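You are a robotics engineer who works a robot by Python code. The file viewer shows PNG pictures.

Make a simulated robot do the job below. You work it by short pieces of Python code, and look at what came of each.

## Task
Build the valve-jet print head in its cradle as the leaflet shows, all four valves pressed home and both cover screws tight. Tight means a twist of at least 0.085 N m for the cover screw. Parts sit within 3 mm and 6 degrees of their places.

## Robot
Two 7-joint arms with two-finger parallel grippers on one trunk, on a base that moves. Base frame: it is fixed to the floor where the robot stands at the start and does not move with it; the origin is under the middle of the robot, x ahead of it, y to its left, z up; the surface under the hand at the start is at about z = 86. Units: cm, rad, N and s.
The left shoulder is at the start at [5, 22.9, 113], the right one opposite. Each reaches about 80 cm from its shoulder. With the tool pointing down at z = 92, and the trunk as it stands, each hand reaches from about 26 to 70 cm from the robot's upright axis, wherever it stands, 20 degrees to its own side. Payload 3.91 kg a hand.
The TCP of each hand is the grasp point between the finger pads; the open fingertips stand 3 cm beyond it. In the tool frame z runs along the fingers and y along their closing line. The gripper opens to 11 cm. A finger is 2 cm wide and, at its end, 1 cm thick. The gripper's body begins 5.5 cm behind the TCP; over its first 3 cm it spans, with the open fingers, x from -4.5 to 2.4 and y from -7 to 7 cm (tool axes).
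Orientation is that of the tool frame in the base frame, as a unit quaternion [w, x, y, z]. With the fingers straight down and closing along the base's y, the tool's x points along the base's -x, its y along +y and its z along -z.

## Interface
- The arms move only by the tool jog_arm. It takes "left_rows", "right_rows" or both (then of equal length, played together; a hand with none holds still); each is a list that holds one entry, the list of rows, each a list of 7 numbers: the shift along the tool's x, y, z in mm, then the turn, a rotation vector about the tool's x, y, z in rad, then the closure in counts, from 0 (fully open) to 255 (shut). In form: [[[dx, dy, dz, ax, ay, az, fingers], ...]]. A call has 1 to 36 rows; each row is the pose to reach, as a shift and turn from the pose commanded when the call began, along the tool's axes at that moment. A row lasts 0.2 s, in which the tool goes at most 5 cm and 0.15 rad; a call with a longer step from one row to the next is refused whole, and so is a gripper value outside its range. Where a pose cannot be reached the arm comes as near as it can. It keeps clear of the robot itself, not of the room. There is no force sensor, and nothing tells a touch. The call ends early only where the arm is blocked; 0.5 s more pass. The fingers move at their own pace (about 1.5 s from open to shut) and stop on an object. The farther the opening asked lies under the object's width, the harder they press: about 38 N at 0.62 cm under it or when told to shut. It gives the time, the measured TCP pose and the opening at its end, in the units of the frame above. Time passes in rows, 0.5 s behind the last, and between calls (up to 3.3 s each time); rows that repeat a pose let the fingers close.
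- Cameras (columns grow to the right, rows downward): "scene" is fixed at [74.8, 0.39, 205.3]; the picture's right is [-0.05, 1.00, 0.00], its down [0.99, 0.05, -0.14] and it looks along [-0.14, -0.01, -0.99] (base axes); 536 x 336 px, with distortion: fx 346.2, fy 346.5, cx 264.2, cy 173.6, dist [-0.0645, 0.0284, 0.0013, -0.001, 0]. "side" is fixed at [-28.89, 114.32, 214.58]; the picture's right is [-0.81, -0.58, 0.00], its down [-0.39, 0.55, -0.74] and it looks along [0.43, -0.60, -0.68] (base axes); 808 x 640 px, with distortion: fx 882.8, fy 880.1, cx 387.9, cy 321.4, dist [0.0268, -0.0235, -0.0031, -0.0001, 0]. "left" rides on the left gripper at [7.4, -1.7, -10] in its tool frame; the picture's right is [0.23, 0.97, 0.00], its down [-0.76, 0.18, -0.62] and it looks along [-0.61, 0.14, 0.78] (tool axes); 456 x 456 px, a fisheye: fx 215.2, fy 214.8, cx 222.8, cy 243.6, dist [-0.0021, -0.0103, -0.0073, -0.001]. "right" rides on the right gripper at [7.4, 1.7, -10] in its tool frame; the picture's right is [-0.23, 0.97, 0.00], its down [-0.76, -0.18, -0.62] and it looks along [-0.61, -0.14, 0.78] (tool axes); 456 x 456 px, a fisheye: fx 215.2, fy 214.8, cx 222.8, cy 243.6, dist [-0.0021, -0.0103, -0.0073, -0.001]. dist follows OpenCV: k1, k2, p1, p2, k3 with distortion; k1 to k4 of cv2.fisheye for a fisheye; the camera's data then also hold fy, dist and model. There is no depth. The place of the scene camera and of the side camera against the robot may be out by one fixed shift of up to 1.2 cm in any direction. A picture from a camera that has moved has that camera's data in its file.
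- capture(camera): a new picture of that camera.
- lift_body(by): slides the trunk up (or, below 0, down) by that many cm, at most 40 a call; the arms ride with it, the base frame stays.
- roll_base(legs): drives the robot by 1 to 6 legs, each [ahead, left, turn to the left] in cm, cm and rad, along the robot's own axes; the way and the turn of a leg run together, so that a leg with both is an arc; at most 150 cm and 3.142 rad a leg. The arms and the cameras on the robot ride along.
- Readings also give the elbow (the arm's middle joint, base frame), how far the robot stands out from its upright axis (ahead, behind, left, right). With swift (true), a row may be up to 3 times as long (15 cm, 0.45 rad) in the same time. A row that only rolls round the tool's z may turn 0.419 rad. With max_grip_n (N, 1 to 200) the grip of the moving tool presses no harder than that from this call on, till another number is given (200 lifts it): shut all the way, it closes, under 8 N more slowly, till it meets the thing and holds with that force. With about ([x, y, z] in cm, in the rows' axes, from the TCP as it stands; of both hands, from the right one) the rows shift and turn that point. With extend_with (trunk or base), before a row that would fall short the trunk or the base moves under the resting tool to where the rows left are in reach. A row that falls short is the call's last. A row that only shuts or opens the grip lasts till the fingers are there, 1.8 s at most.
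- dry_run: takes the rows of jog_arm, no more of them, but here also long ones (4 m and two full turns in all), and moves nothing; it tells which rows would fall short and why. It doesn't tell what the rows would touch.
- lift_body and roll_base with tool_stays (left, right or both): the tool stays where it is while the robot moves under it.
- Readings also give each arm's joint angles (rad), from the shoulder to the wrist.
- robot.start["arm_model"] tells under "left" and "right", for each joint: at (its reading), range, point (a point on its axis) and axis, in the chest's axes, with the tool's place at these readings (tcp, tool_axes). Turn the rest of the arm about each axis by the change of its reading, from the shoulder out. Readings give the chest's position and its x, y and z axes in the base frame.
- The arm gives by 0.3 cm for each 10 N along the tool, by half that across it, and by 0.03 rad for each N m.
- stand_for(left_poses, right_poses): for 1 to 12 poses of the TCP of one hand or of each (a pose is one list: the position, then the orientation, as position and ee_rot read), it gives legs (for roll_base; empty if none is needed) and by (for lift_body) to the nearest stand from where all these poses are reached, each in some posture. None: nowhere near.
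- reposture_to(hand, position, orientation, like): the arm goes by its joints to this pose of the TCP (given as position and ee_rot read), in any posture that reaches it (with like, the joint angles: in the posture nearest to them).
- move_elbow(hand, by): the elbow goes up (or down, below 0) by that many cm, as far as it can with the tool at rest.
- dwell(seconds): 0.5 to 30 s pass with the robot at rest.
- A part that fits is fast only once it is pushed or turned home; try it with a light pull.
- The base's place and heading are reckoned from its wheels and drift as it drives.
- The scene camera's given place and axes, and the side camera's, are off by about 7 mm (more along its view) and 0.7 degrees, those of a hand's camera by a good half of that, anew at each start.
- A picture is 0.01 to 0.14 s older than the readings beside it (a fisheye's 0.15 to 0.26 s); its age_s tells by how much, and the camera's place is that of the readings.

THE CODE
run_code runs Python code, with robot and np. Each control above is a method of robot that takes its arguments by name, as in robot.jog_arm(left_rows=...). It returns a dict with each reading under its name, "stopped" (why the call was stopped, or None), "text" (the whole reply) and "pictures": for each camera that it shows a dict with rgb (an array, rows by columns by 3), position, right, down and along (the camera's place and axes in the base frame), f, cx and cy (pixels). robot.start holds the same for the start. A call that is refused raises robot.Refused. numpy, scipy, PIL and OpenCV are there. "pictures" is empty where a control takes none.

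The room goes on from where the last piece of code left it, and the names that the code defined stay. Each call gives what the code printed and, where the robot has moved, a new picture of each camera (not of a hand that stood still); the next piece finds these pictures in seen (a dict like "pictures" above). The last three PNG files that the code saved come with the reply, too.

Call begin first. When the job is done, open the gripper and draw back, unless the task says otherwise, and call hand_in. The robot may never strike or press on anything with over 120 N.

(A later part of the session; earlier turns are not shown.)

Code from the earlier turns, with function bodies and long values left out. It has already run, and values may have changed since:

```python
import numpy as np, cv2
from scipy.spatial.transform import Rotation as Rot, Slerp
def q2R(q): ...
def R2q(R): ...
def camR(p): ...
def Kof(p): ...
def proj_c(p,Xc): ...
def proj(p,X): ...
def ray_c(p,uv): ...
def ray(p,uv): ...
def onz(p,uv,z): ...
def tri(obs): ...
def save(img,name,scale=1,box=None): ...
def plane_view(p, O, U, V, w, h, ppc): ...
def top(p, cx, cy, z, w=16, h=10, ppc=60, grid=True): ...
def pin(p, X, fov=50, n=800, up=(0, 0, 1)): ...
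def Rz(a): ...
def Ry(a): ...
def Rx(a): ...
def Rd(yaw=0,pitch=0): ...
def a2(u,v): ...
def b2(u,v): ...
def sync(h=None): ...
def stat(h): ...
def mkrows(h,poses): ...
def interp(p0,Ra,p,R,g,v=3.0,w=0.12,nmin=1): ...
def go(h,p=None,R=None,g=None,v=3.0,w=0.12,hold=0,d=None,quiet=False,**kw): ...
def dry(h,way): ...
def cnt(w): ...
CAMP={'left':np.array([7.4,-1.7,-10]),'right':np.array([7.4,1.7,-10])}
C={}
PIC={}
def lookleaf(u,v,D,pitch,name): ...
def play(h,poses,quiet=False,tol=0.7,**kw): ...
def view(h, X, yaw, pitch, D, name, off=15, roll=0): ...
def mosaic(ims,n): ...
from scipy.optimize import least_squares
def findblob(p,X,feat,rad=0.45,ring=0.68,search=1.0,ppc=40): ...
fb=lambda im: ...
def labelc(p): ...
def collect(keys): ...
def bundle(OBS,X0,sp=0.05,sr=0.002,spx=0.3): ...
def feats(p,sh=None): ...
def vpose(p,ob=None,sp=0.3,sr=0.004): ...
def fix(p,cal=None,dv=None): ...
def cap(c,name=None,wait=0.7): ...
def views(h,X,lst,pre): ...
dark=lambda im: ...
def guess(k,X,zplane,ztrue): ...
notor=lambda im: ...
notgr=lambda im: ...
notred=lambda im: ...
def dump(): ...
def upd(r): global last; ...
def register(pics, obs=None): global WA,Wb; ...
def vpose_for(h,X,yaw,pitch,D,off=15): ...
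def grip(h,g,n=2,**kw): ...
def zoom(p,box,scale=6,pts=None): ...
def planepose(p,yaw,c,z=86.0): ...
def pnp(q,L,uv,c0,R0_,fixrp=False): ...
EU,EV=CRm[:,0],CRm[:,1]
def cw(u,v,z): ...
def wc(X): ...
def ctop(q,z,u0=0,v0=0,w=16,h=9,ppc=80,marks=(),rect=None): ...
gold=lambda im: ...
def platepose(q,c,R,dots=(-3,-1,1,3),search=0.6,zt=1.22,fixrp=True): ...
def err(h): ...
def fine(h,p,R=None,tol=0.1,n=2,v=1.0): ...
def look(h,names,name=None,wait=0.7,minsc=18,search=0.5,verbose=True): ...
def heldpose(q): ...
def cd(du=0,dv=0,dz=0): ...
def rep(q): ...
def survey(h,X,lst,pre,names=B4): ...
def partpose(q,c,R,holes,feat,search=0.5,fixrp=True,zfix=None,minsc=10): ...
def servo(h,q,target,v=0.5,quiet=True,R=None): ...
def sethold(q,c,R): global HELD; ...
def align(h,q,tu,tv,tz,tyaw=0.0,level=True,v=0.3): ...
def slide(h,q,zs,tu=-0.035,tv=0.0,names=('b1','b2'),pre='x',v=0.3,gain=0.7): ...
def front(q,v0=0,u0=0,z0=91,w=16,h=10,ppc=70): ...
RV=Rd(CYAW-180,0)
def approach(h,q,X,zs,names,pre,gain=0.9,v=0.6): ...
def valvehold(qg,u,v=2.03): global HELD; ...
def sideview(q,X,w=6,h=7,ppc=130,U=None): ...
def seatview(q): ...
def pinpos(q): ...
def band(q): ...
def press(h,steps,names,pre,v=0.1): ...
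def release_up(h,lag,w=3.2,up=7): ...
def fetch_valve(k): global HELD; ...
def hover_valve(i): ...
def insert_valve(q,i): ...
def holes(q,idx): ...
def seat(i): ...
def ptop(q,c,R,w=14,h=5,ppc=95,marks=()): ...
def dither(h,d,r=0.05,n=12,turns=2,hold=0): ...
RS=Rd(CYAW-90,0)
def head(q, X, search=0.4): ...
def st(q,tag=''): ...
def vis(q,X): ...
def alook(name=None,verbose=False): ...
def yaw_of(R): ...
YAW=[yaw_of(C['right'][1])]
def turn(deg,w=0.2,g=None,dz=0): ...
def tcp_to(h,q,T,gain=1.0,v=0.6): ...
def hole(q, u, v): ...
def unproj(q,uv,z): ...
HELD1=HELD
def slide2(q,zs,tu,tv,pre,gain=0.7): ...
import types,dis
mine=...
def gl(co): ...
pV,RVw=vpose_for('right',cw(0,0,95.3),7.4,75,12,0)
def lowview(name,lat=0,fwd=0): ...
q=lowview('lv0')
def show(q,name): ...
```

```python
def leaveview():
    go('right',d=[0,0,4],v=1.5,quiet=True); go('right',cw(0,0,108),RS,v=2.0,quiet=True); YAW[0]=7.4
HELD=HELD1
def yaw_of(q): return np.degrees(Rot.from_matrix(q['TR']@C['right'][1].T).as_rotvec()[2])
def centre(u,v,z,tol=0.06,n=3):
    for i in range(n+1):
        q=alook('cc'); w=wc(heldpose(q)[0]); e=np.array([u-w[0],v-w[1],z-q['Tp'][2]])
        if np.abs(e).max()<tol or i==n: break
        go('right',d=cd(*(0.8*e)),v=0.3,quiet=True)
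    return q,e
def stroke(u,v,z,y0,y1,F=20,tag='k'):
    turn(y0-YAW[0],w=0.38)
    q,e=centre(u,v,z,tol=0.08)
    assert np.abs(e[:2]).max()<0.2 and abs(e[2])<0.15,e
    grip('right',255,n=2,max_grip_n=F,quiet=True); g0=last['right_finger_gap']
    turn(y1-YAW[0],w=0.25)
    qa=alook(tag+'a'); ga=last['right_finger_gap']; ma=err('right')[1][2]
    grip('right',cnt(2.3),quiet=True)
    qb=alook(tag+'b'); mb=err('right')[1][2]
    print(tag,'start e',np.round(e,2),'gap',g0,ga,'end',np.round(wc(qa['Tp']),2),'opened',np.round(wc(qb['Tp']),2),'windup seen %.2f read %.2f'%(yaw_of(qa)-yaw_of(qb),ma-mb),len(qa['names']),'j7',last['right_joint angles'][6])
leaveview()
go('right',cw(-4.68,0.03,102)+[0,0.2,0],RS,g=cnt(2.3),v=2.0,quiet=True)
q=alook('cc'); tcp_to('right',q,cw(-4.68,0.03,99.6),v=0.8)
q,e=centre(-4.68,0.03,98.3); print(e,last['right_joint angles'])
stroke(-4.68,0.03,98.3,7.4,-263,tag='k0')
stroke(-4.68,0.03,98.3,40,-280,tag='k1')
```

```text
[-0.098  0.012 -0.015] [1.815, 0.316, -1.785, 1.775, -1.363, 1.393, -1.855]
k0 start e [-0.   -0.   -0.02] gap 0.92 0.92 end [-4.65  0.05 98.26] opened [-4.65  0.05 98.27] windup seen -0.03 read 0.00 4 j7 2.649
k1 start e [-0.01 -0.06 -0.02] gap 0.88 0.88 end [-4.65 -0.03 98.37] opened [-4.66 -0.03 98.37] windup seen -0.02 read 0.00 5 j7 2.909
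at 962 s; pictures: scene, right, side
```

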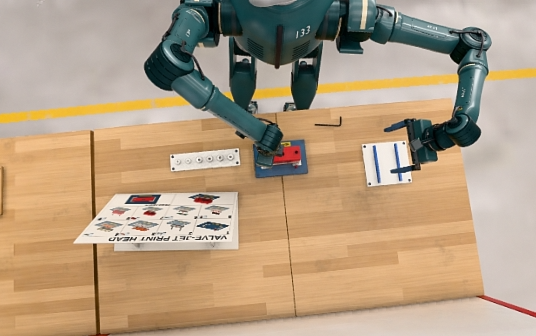

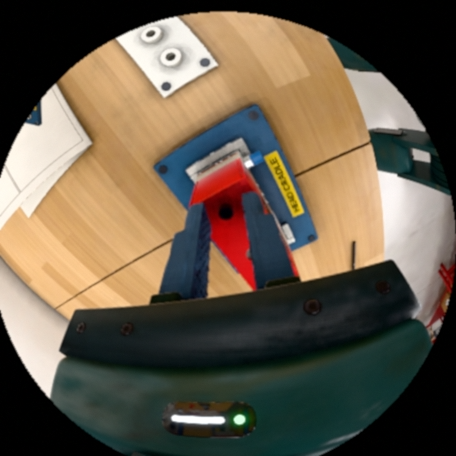

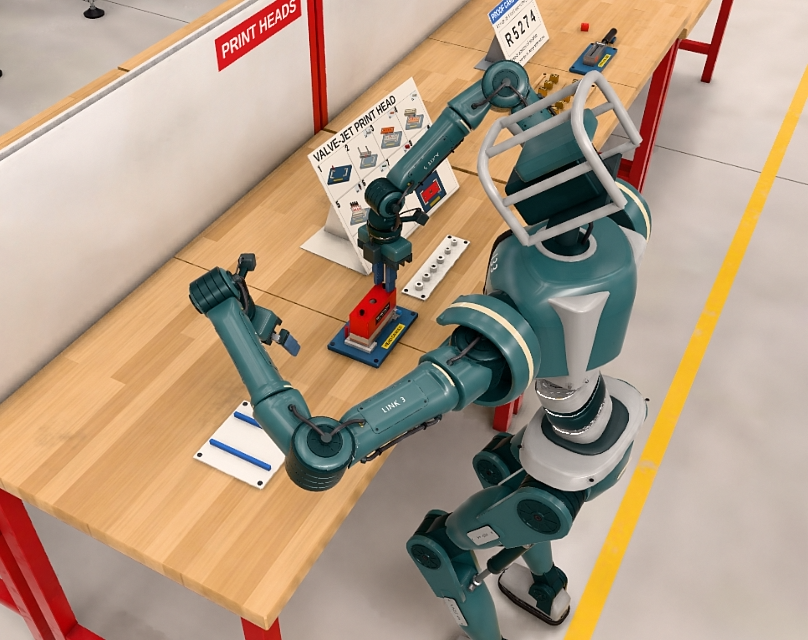

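```python
stroke(-4.67,0.02,98.2,30,-270,tag='k2')
stroke(-4.67,0.02,98.15,30,-270,tag='k3')
go('right',d=[0,0,2.0],v=0.6,quiet=True); turn(7.4-YAW[0],w=0.38); go('right',d=[0,0,4.0],v=1.5,quiet=True)
q=lowview('lv1'); show(q,'z.png')
```

```text
k2 start e [ 0.08 -0.02 -0.06] gap 0.87 0.87 end [-4.65  0.01 98.37] opened [-4.66  0.1  98.35] windup seen -0.04 read 0.00 5 j7 2.77
k3 start e [-0.03  0.04 -0.04] gap 0.91 0.9 end [-4.63 -0.04 98.1 ] opened [-4.63 -0.05 98.09] windup seen 0.01 read 0.00 5 j7 2.791
at 1003 s; pictures: scene, right, side, z.png
```

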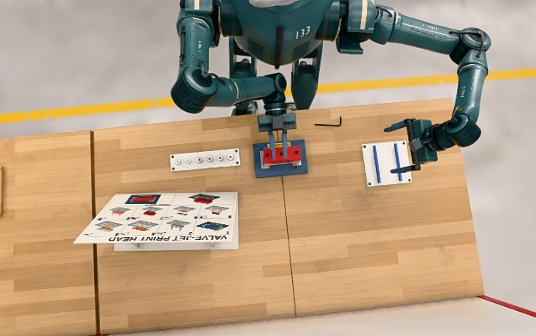

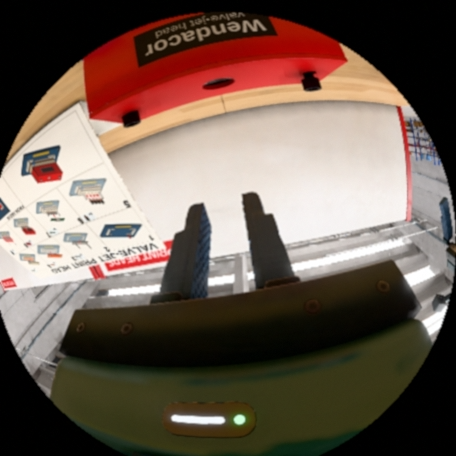

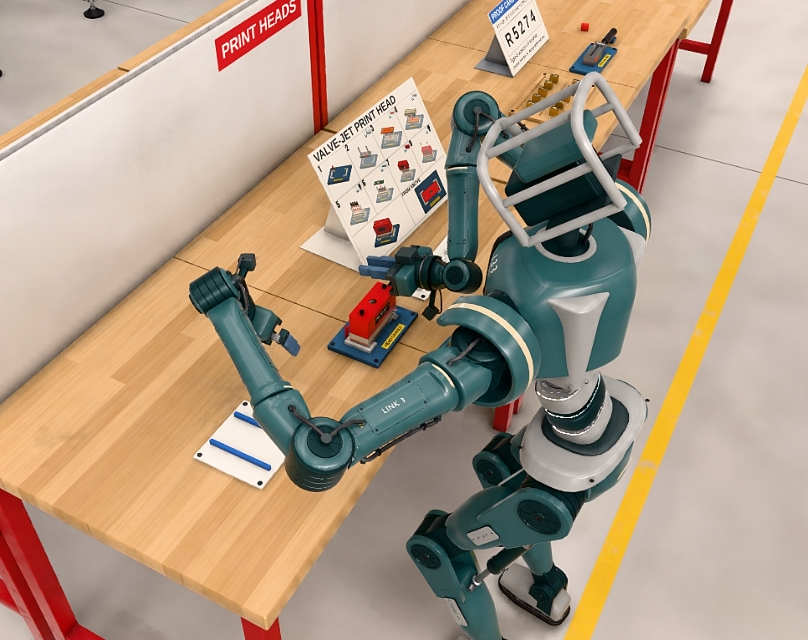

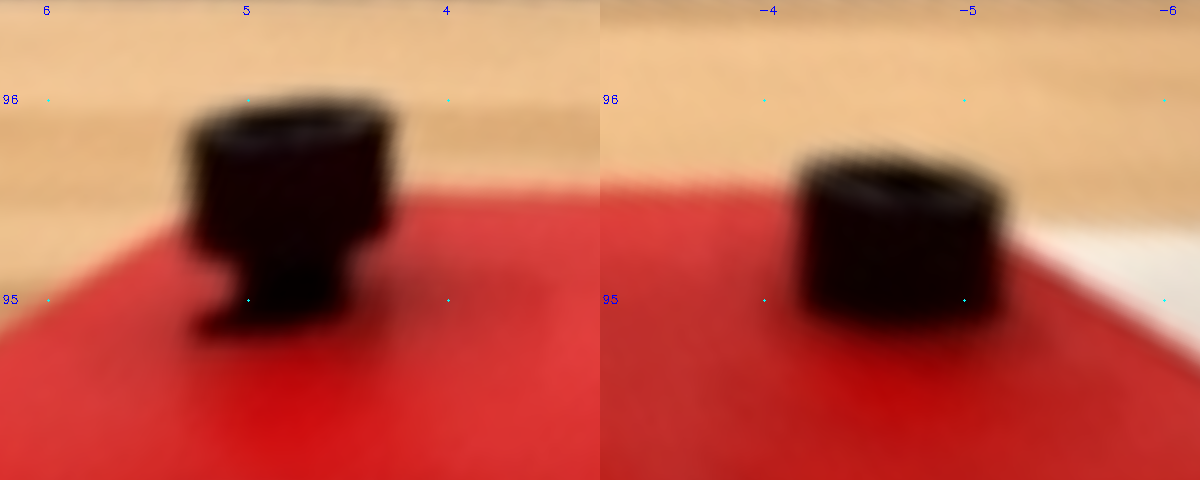

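```python
leaveview()
go('right',cw(4.75,0.08,102)+[0,0.2,0],RS,g=cnt(2.3),v=2.0,quiet=True)
q=alook('cc'); tcp_to('right',q,cw(4.75,0.08,99.6),v=0.8)
q,e=centre(4.76,0.06,98.3); print(e,last['right_joint angles']); print('head',wc(head(q,cw(4.76,0.06,95.9))[0]))
for i,z in enumerate([98.3,98.25,98.2,98.15]):
    stroke(4.76,0.06,z,50,-250,tag='m%d'%i)
```

```text
[-0.002 -0.04  -0.009] [1.85, 0.023, -1.812, 1.571, -1.281, 1.342, -1.791]
head [ 4.733  0.021 95.9  ]
m0 start e [ 0.03  0.05 -0.  ] gap 0.87 0.86 end [ 4.75  0.08 98.24] opened [ 4.74  0.08 98.24] windup seen -0.02 read -0.00 4 j7 2.464
m1 start e [0.02 0.01 0.02] gap 0.85 0.85 end [ 4.73  0.01 98.17] opened [ 4.8  -0.01 98.23] windup seen -0.01 read 0.00 4 j7 2.48
m2 start e [ 0.01  0.03 -0.01] gap 0.87 0.86 end [ 4.78  0.   98.14] opened [ 4.88 -0.   98.14] windup seen -0.48 read -0.41 4 j7 2.494
m3 start e [ 0.01  0.04 -0.06] gap 0.84 0.84 end [ 4.74 -0.02 98.21] opened [ 4.75 -0.03 98.2 ] windup seen 0.01 read 0.00 4 j7 2.505
at 1068 s; pictures: scene, right, side
```

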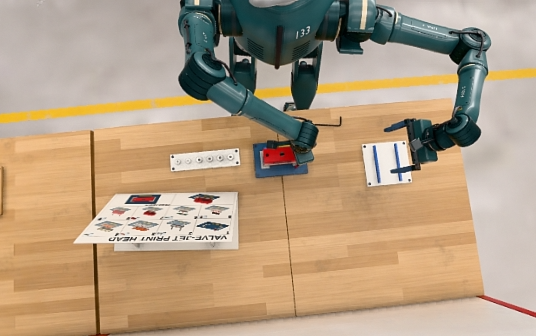

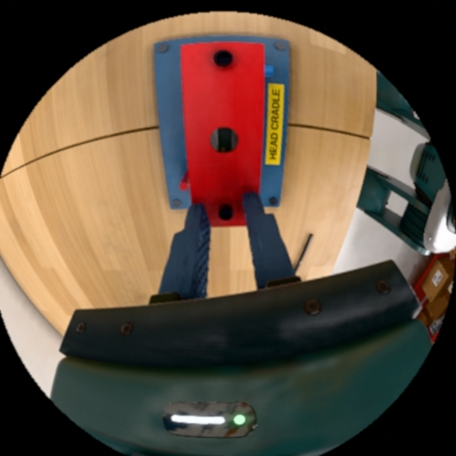

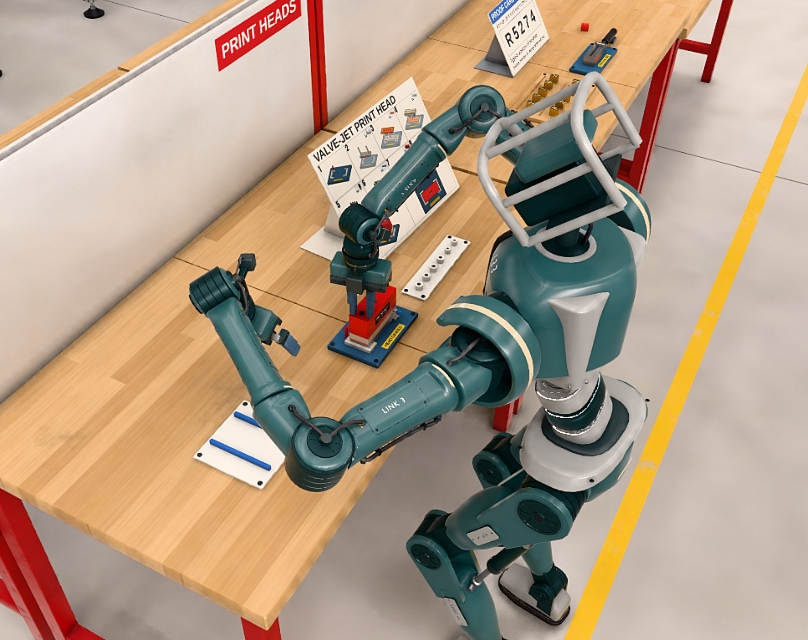

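```python
stroke(4.76,0.04,98.1,50,-250,tag='m4')
stroke(4.76,0.04,98.1,50,-250,tag='m5')
save(np.hstack([zoom(PIC[k],(195,180,255,240),8) for k in ('m4b','m5b')]),'z.png')
```

```text
m4 start e [-0.06  0.01 -0.08] gap 0.84 0.84 end [ 4.76  0.03 98.12] opened [ 4.82  0.05 98.12] windup seen -0.26 read -0.32 4 j7 2.52
m5 start e [-0.02 -0.01 -0.05] gap 0.87 0.88 end [ 4.84  0.05 98.1 ] opened [ 4.82  0.08 98.09] windup seen -0.07 read 0.00 4 j7 2.531
at 1096 s; pictures: scene, side, z.png
```

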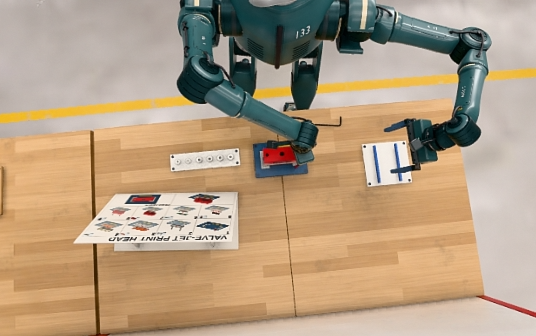

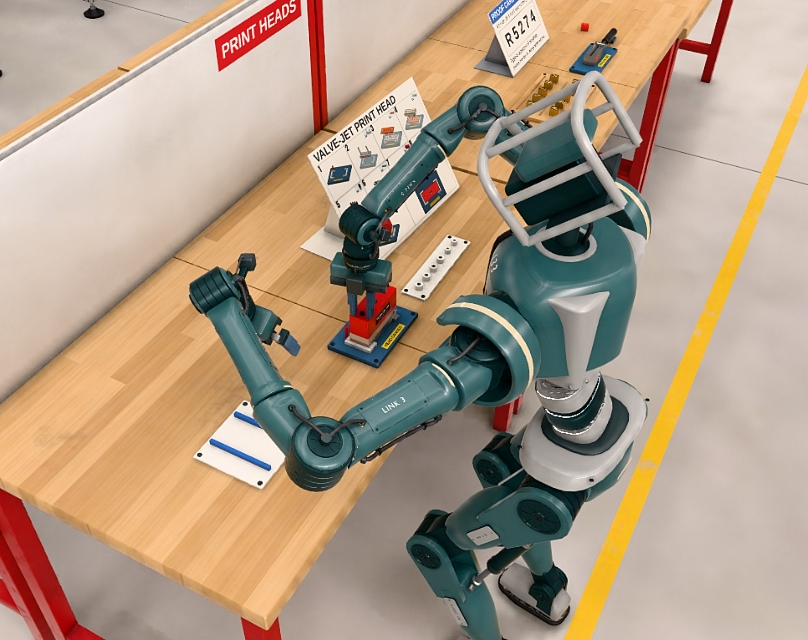

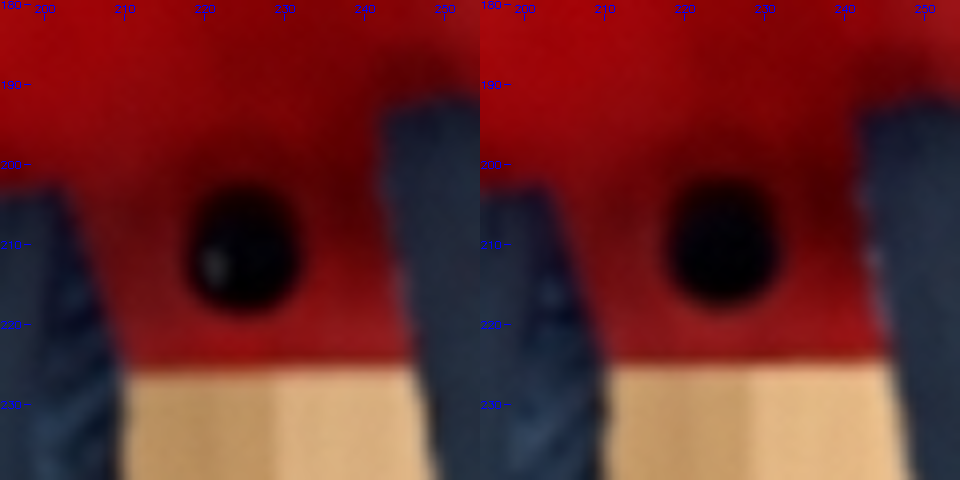

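```python
go('right',d=[0,0,2.0],v=0.6,quiet=True); turn(7.4-YAW[0],w=0.38); go('right',d=[0,0,4.0],v=1.5,quiet=True)
RC=Rd(7.4,45)
def closepose(u,v=4.0,z=101.0): return cw(u,v,z)-RC@CAMP['right']
for u in (4.76,-4.67):
    print(wc(closepose(u)), wc(closepose(u)+RC@[0,0,3]))
dry('right',[(cw(0,0,108),RS),(closepose(4.76)+[0,0,5],RC),(closepose(4.76),RC),(closepose(-4.67),RC)])
```

```text
[ 3.063 -8.304 99.162] [  3.064 -10.425  97.04 ]
[-6.367 -8.304 99.162] [ -6.366 -10.425  97.04 ]
every row is in reach
at 1102 s; pictures: scene, right, side
```

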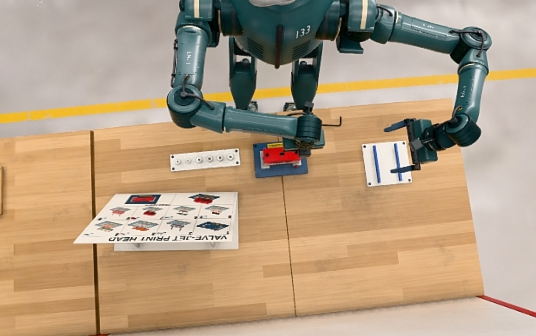

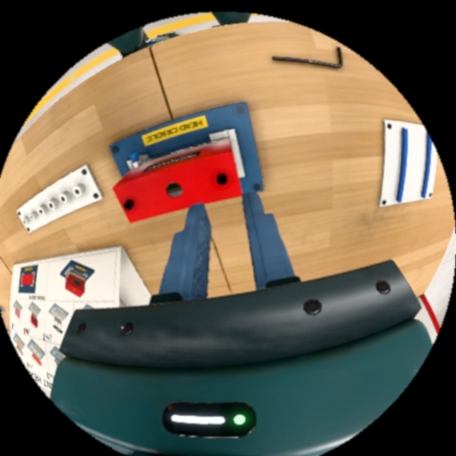

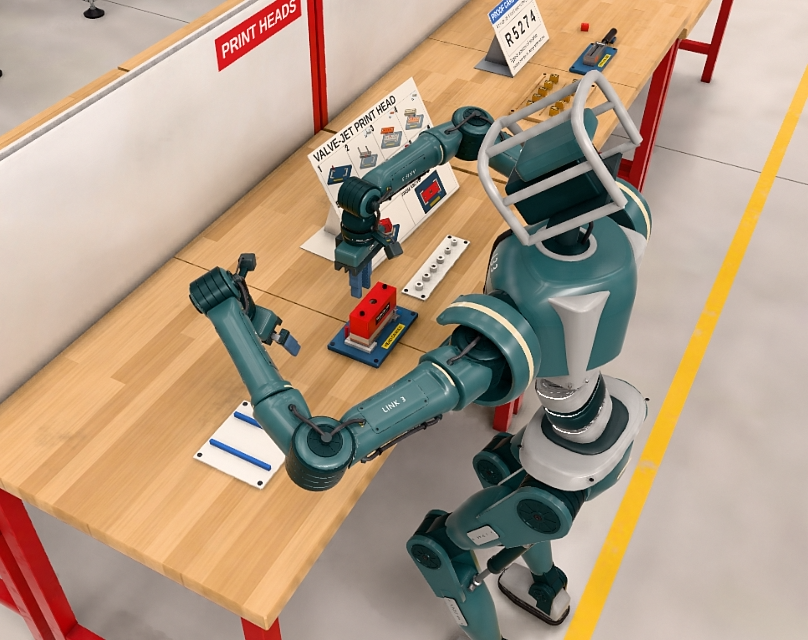

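```python
def closeview(u,name,n=4,v=4.0,z=101.0):
    P_=closepose(u,v,z)
    if Rot.from_matrix(C['right'][1]@RC.T).magnitude()>0.05:
        go('right',[C['right'][0][0],C['right'][0][1],max(C['right'][0][2],104.5)],v=2,quiet=True); go('right',P_+[0,0,5],RC,v=2.0,quiet=True)
    go('right',P_,RC,v=1.2,quiet=True)
    p=cap('right',name); acc=[p['rgb'].astype(float)]
    for i in range(n-1): acc.append(cap('right',None,0)['rgb'].astype(float))
    p['avg']=np.mean(acc,0); return fix(p)
def topimg(q,u,z=95.55,gain=5,w=2.0,ppc=200):
    qq=dict(q); qq['rgb']=np.clip(q['avg']*gain,0,255).astype(np.uint8)
    return plane_view(qq,cw(u,0,z),-EU,EV,w,w,ppc).copy()
qa=closeview(4.76,'cl0'); qb=closeview(-4.67,'cr0')
save(np.vstack([np.hstack([topimg(qa,4.76,gain=1),topimg(qb,-4.67,gain=1)]),np.hstack([topimg(qa,4.76),topimg(qb,-4.67)])]),'z.png')
```

```text
at 1109 s; pictures: scene, right, side, z.png
```

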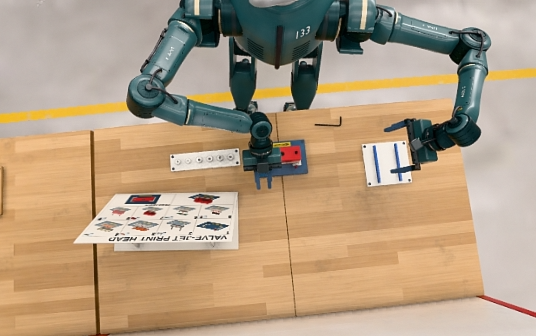

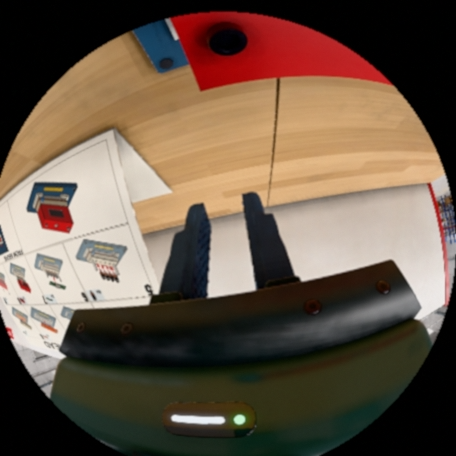

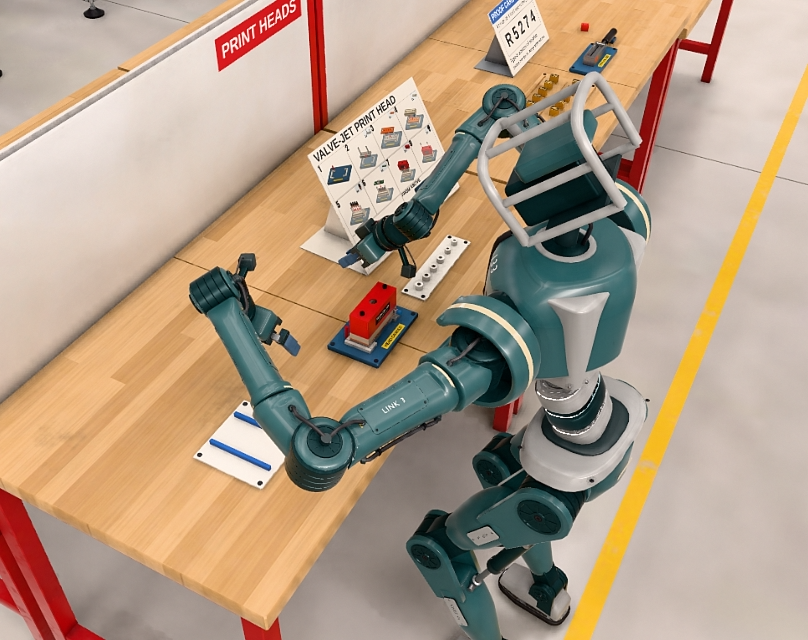

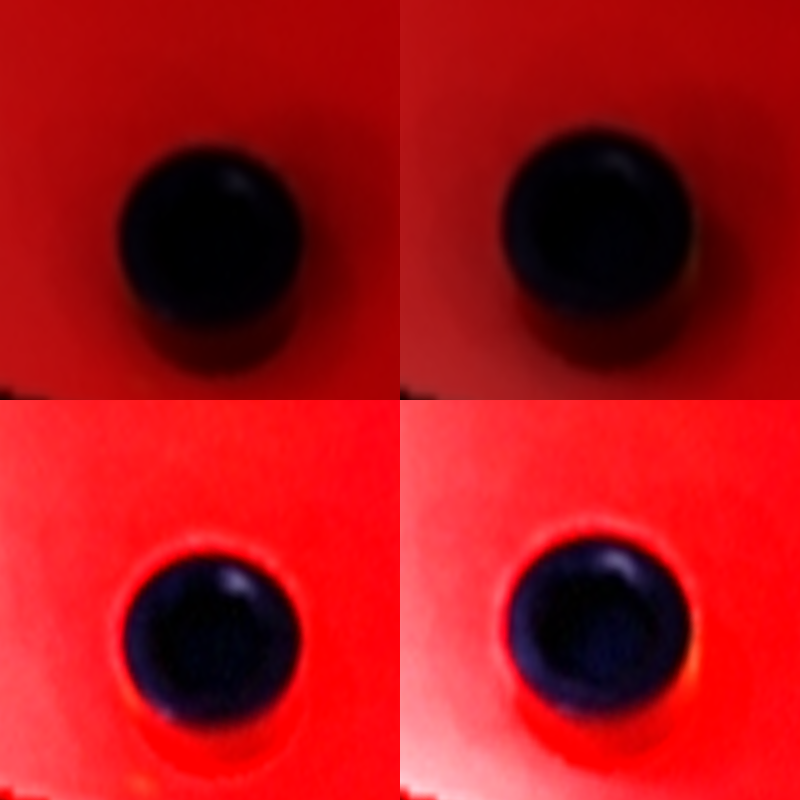

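```python
def hexim(q,u,z=95.55,w=1.6,ppc=250,gain=14):
    qq=dict(q); b=q['avg'][...,2]*0.6+q['avg'][...,1]*0.4
    qq['rgb']=np.repeat(np.clip(b*gain,0,255)[...,None],3,2).astype(np.uint8)
    return plane_view(qq,cw(u,0.15,z),-EU,EV,w,w,ppc).copy()
qc=closeview(-4.67,'cr1',n=12,v=5.5,z=100.2)
qd=closeview(-4.67,'cr2',n=12,v=7.0,z=100.0)
save(np.vstack([np.hstack([hexim(qa,4.76),hexim(qb,-4.67)]),np.hstack([hexim(qc,-4.67,gain=9),hexim(qd,-4.67,gain=7)])]),'z.png')
```

```text
at 1112 s; pictures: scene, right, side, z.png
```

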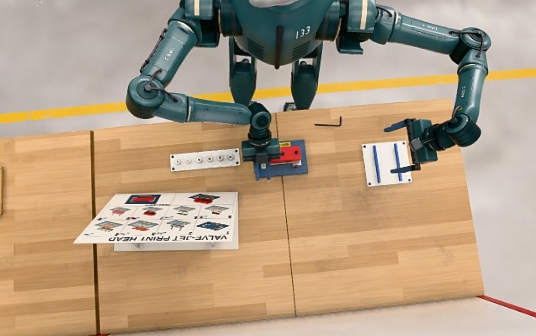

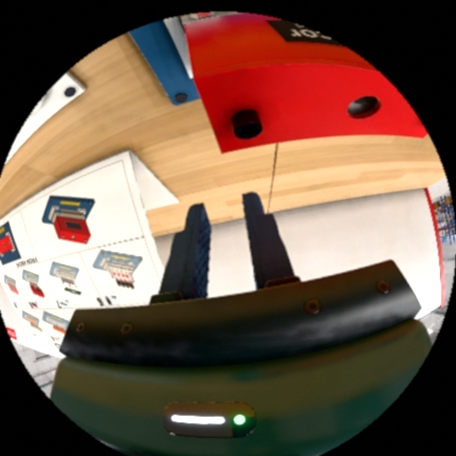

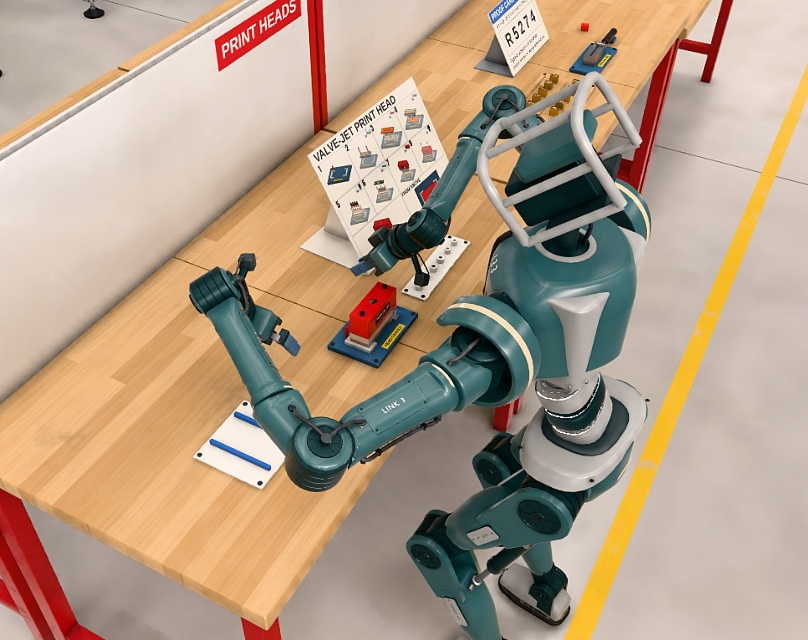

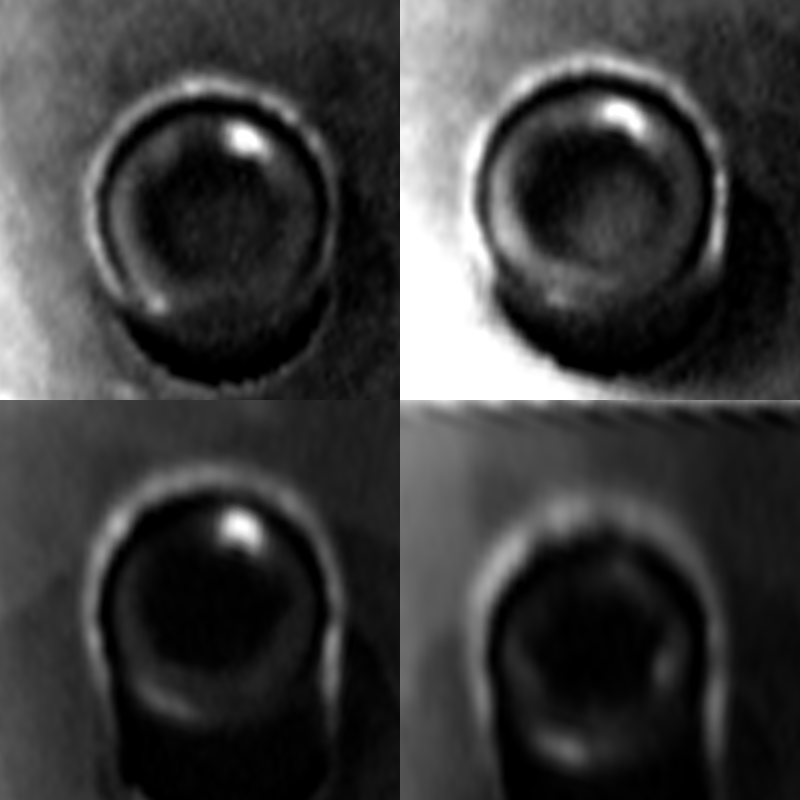

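```python
from scipy.ndimage import map_coordinates
def hexang(q,u,z=95.55,plot=None):
    # centre of the head's top from the far half of its outline (red against black)
    Rch=q['avg'][...,0]; B=q['avg'][...,2]*0.6+q['avg'][...,1]*0.4
    def samp(I,c,r,th):
        P=np.array([cw(c[0]+rr*np.cos(t),c[1]+rr*np.sin(t),z) for rr,t in zip(*[x.ravel() for x in np.broadcast_arrays(r,th)])])
        uv=proj(q,P); return map_coordinates(I,[uv[:,1],uv[:,0]],order=3,mode='nearest').reshape(np.broadcast(r,th).shape)
    c=np.array([u,0.15])
    for it in range(3):
        th=np.radians(np.arange(185,356,5)); rs=np.arange(0.2,0.9,0.01)
        S=samp(Rch,c,rs[None],th[:,None]); lv=0.5*S[:,-8:].mean(1)
        re=np.array([np.interp(l,np.maximum.accumulate(s),rs) for s,l in zip(S,lv)])
        E=c+np.c_[re*np.cos(th),re*np.sin(th)]
        s=least_squares(lambda x:np.linalg.norm(E-x,axis=1)-0.465,c); c=s.x
    th=np.radians(np.arange(0,360,3)); rs=np.arange(0.24,0.335,0.015)
    S=np.log(np.clip(samp(B,c,rs[None],th[:,None]),0,None)+4).mean(1)
    A=np.c_[np.ones_like(th),*[f(k*th) for k in (1,2,3,6) for f in (np.cos,np.sin)]]
    w=np.ones_like(th)
    for it in range(5):
        x=np.linalg.lstsq(A*w[:,None],S*w,rcond=None)[0]; r=S-A@x; w=1/np.sqrt(1+(r/0.06)**2)
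    return np.round(c,3),round(np.degrees(np.arctan2(x[-1],x[-2]))/6%60,1),round(np.hypot(*x[-2:]),3),round(np.std(r*w),3)
for qq_,u in ((qa,4.76),(qb,-4.67),(qc,-4.67),(qd,-4.67)): print(hexang(qq_,u))
```

```text
(array([4.702, 0.184]), np.float64(31.8), np.float64(0.022), np.float64(0.038))
(array([-4.656,  0.093]), np.float64(51.9), np.float64(0.029), np.float64(0.039))
(array([-4.723,  0.159]), np.float64(17.2), np.float64(0.019), np.float64(0.045))
(array([-4.653,  0.329]), np.float64(26.5), np.float64(0.073), np.float64(0.038))
at 1112 s; pictures: none, as the robot has not moved
```

```python
def leaveclose():
    go('right',d=[0,0,5],v=1.5,quiet=True); go('right',cw(0,0,108),RS,v=2.0,quiet=True); YAW[0]=7.4
def goto_screw(u,v,z=98.1):
    go('right',cw(u,v,102)+[0,0.2,0],C['right'][1],g=cnt(2.3),v=2.0,quiet=True)
    q=alook('cc'); tcp_to('right',q,cw(u,v,99.4),v=0.8); q=alook('cc'); tcp_to('right',q,cw(u,v,z+0.2),gain=0.7,v=0.5)
def steps(u,v,z,y0,y1,stp=15,F=20,release=True):
    turn(y0-YAW[0],w=0.38)
    q,e=centre(u,v,z,tol=0.08)
    assert np.abs(e[:2]).max()<0.2 and abs(e[2])<0.15,e
    grip('right',255,n=2,max_grip_n=F,quiet=True); L=[(round(YAW[0]),last['right_finger_gap'],round(err('right')[1][2],2))]
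    while YAW[0]-stp>=y1-1e-6:
        turn(-stp,w=0.15); L.append((round(YAW[0]),last['right_finger_gap'],round(err('right')[1][2],2)))
    q=alook('se'); print('end',np.round(wc(q['Tp']),2))
    if release: grip('right',cnt(2.3),quiet=True)
    print(' '.join('%d:%.2f/%.2f'%l for l in L)); return L
leaveclose(); goto_screw(-4.66,0.02)
L1=steps(-4.66,0.02,98.12,30,-270,stp=20)
```

```text
end [-4.61  0.   98.18]
30:0.87/-0.01 10:0.87/-0.05 -10:0.87/-0.02 -30:0.87/0.06 -50:0.87/0.02 -70:0.87/-0.08 -90:0.87/-0.27 -110:0.87/-0.24 -130:0.87/-0.23 -150:0.87/-0.01 -170:0.87/0.07 -190:0.87/0.10 -210:0.87/0.06 -230:0.87/-0.09 -250:0.87/-0.33 -270:0.87/-0.19
at 1142 s; pictures: scene, right, side
```

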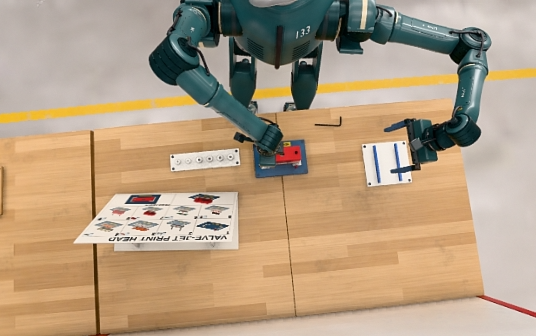

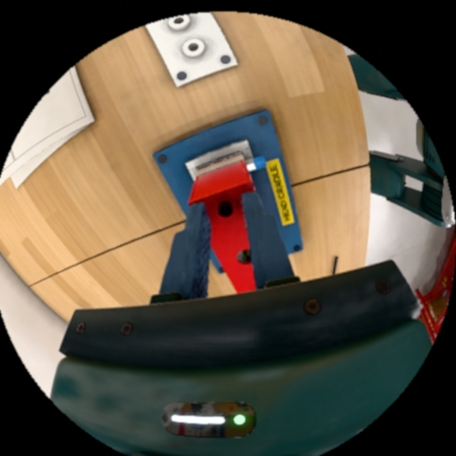

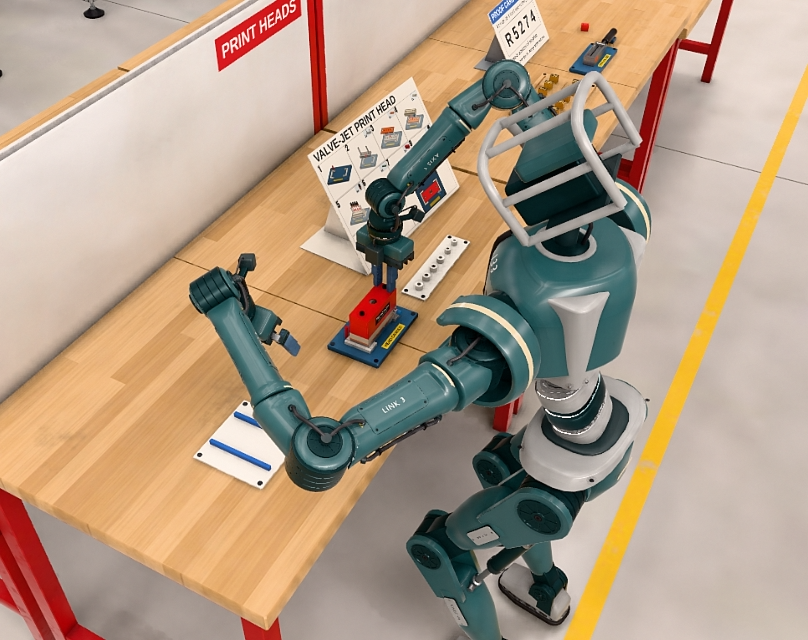

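```python
L2=steps(-4.65,0.02,98.1,30,-270,stp=20)
```

```text
end [-4.57  0.01 98.08]
30:0.88/0.10 10:0.88/0.07 -10:0.88/-0.13 -30:0.88/-0.16 -50:0.94/-0.09 -70:0.89/-0.24 -90:0.85/-0.19 -110:0.93/0.02 -130:0.87/-0.23 -150:0.85/-0.12 -170:0.90/-0.05 -190:0.89/-0.36 -210:0.84/-0.05 -230:0.89/-0.09 -250:0.89/0.24 -270:0.88/-0.19
at 1166 s; pictures: scene, side
```

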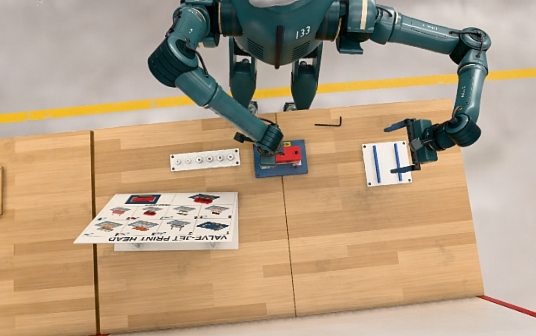

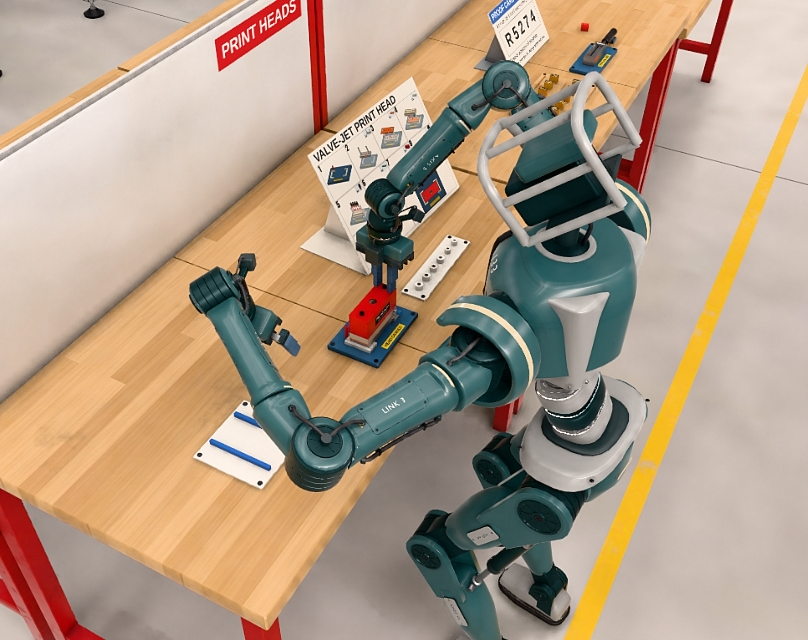

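```python
def nip(u,v,z,y0,dy,F,tag='n'):
    turn(y0-YAW[0],w=0.38)
    q,e=centre(u,v,z,tol=0.07)
    assert np.abs(e[:2]).max()<0.2 and abs(e[2])<0.15,e
    grip('right',255,n=3,max_grip_n=F,quiet=True); gs=[last['right_finger_gap']]
    for d_ in dy:
        turn(-d_,w=0.06); gs.append(last['right_finger_gap'])
    qa=alook(tag+'a'); ma=err('right')[1][2]; gs.append(last['right_finger_gap'])
    grip('right',cnt(2.3),quiet=True)
    qb=alook(tag+'b'); mb=err('right')[1][2]; wu=yaw_of(qa)-yaw_of(qb)
    print(tag,'yaw',y0,'gaps',gs,'end',np.round(wc(qa['Tp']),2),'opened',np.round(wc(qb['Tp']),2),'windup seen %.2f (%.3f Nm) read %.2f'%(wu,np.radians(wu)/0.03,ma-mb),qa['names'])
nip(-4.63,0.02,98.08,-150,[6,6],32,'n0')
nip(-4.63,0.02,98.08,-155,[6,6],32,'n1')
```

```text
n0 yaw -150 gaps [0.81, 0.82, 0.88, 0.88] end [-4.62  0.04 98.12] opened [-4.65  0.05 98.09] windup seen 0.00 (0.003 Nm) read 0.00 ['b0', 'b1', 'r0', 'r3']
n1 yaw -155 gaps [0.8, 0.8, 0.86, 0.85] end [-4.67 -0.01 98.09] opened [-4.65 -0.03 97.99] windup seen -0.01 (-0.006 Nm) read -0.00 ['b0', 'b1', 'r0', 'r3']
at 1182 s; pictures: scene, right, side
```

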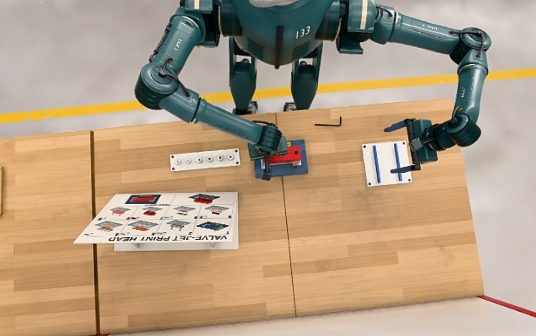

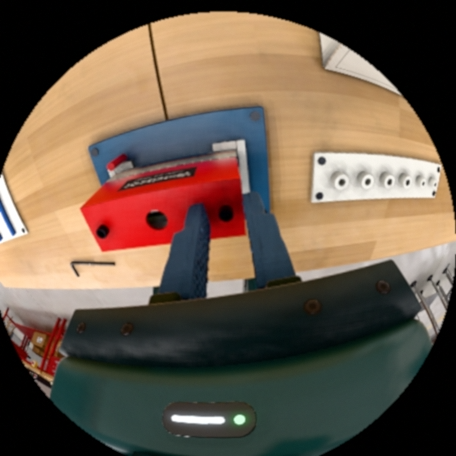

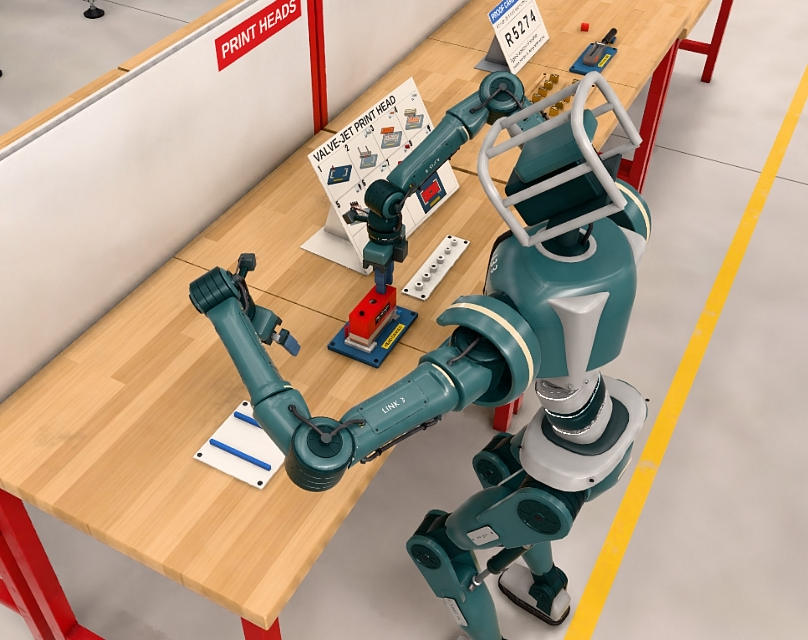

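```python
L3=steps(-4.64,0.02,98.1,-95,-231,stp=8,F=32)
```

```text
end [-4.66 -0.06 98.07]
-95:0.84/-0.14 -103:0.85/0.06 -111:0.88/-0.13 -119:0.88/0.15 -127:0.88/0.20 -135:0.88/-0.11 -143:0.89/0.06 -151:0.88/-0.21 -159:0.87/0.17 -167:0.84/-0.17 -175:0.84/0.24 -183:0.85/0.22 -191:0.90/0.19 -199:0.90/0.21 -207:0.91/0.15 -215:0.90/0.06 -223:0.87/0.15 -231:0.86/-0.11
at 1198 s; pictures: scene, right, side
```

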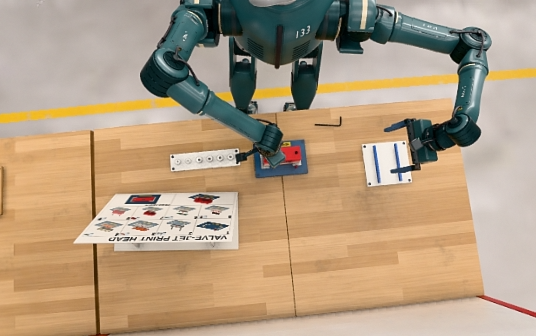

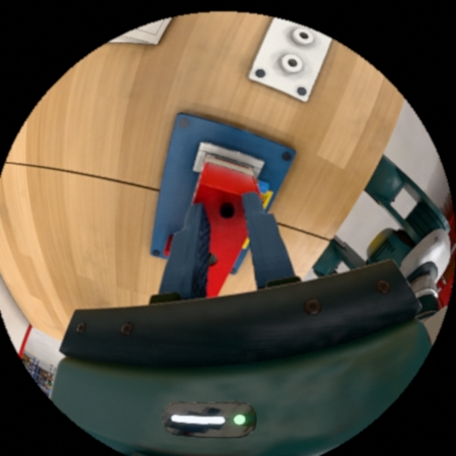

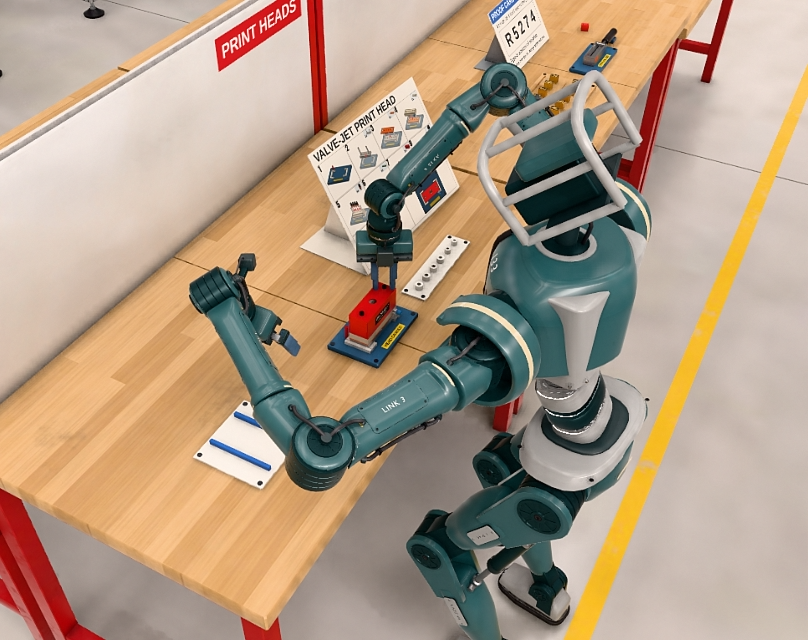

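```python
q,e=centre(-4.65,0.0,98.28,tol=0.06)
grip('right',255,n=3,max_grip_n=32,quiet=True); q=alook('pp'); z0=q['Tp'][2]; c0=C['right'][0][2]; print('start',wc(q['Tp']),last['right_finger_gap'])
tot=0
for d_ in (0.4,0.3,0.3):
    go('right',d=[0,0,-d_],v=0.2,quiet=True,tol=1.6); tot+=d_
    q=alook('pp'); lag=(q['Tp'][2]-z0)+tot
    print('asked %.2f moved %.2f force %.0f N'%(tot,z0-q['Tp'][2],lag/0.03),np.round(wc(q['Tp']),2),last['right_finger_gap'])
    if z0-q['Tp'][2]>0.2: break
go('right',d=[0,0,lag],v=0.2,quiet=True,tol=1.6); q=alook('pp'); print('back',np.round(wc(q['Tp']),2))
grip('right',cnt(2.3),quiet=True)
```

```text
start [-4.638  0.022 98.267] 0.77
asked 0.40 moved 0.00 force 13 N [-4.64  0.03 98.27] 0.77
asked 0.70 moved 0.00 force 23 N [-4.65  0.01 98.26] 0.77
asked 1.00 moved 0.11 force 30 N [-4.62  0.02 98.15] 0.79
back [-4.59 -0.01 98.16]
at 1209 s; pictures: scene, side
```

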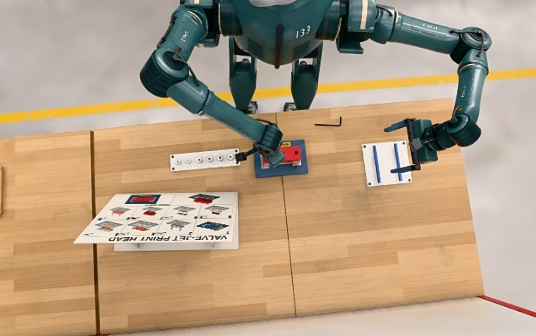

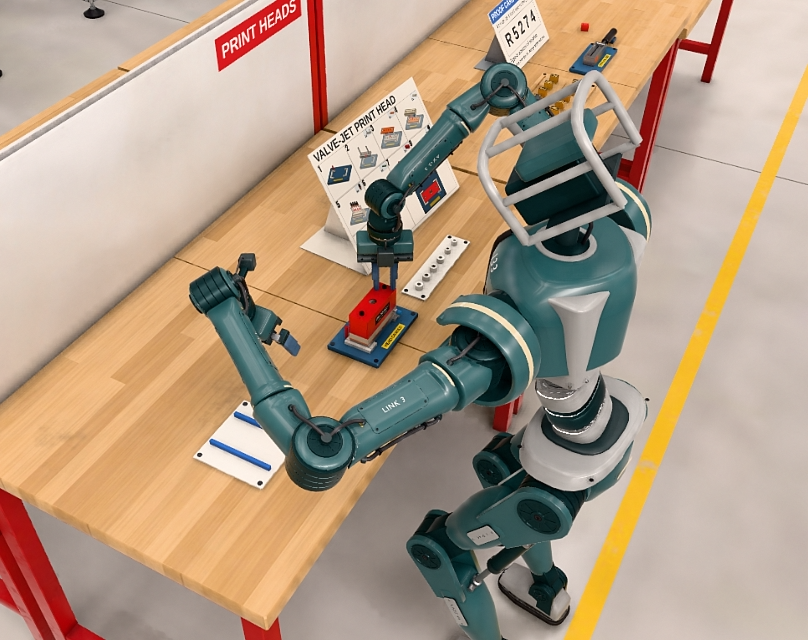

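```python
L4=steps(-4.64,0.02,98.08,5,-215,stp=10,F=38)
```

```text
end [-4.66  0.08 98.16]
5:0.77/-0.10 -5:0.74/0.38 -15:0.79/0.26 -25:0.79/0.26 -35:0.79/0.42 -45:0.80/0.30 -55:0.80/0.45 -65:0.83/0.39 -75:0.84/-0.08 -85:0.82/0.07 -95:0.81/0.02 -105:0.77/-0.31 -115:0.76/0.47 -125:0.79/0.35 -135:0.87/0.25 -145:0.85/0.13 -155:0.84/-0.07 -165:0.78/-0.21 -175:0.79/0.13 -185:0.77/0.38 -195:0.85/0.15 -205:0.86/0.01 -215:0.83/0.06
at 1230 s; pictures: scene, right, side
```

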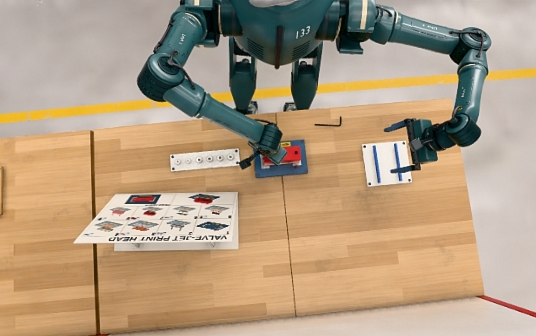

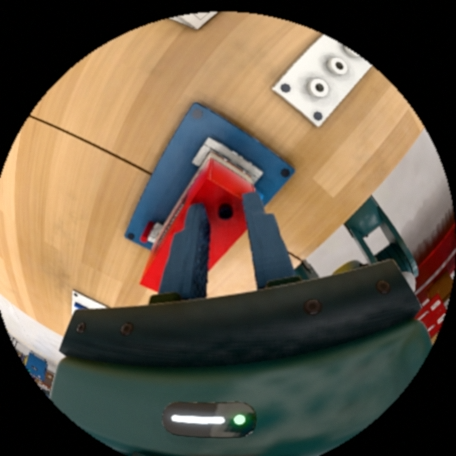

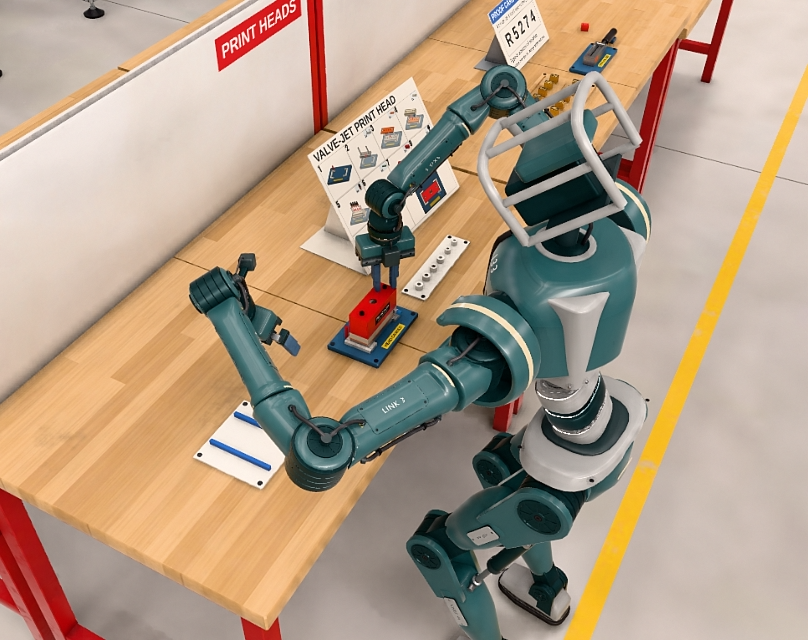

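```python
go('right',d=[0,0,2.0],v=0.6,quiet=True); turn(7.4-YAW[0],w=0.38); go('right',d=[0,0,2.0],v=1.5,quiet=True)
goto_screw(4.77,0.04)
L5=steps(4.77,0.04,98.08,40,-230,stp=10,F=38)
```

```text
end [ 4.84  0.03 98.13]
40:0.83/0.21 30:0.83/0.10 20:0.83/0.36 10:0.83/0.41 0:0.81/0.20 -10:0.83/-0.02 -20:0.83/0.16 -30:0.84/0.17 -40:0.90/0.20 -50:0.89/0.17 -60:0.84/0.12 -70:0.84/-0.08 -80:0.84/0.11 -90:0.86/-0.03 -100:0.88/0.31 -110:0.90/-0.24 -120:0.89/0.23 -130:0.81/-0.13 -140:0.81/-0.05 -150:0.87/0.10 -160:0.88/0.12 -170:0.87/0.18 -180:0.85/0.08 -190:0.81/-0.02 -200:0.82/0.05 -210:0.81/0.06 -220:0.87/0.09 -230:0.87/0.17
at 1267 s; pictures: scene, right, side
```

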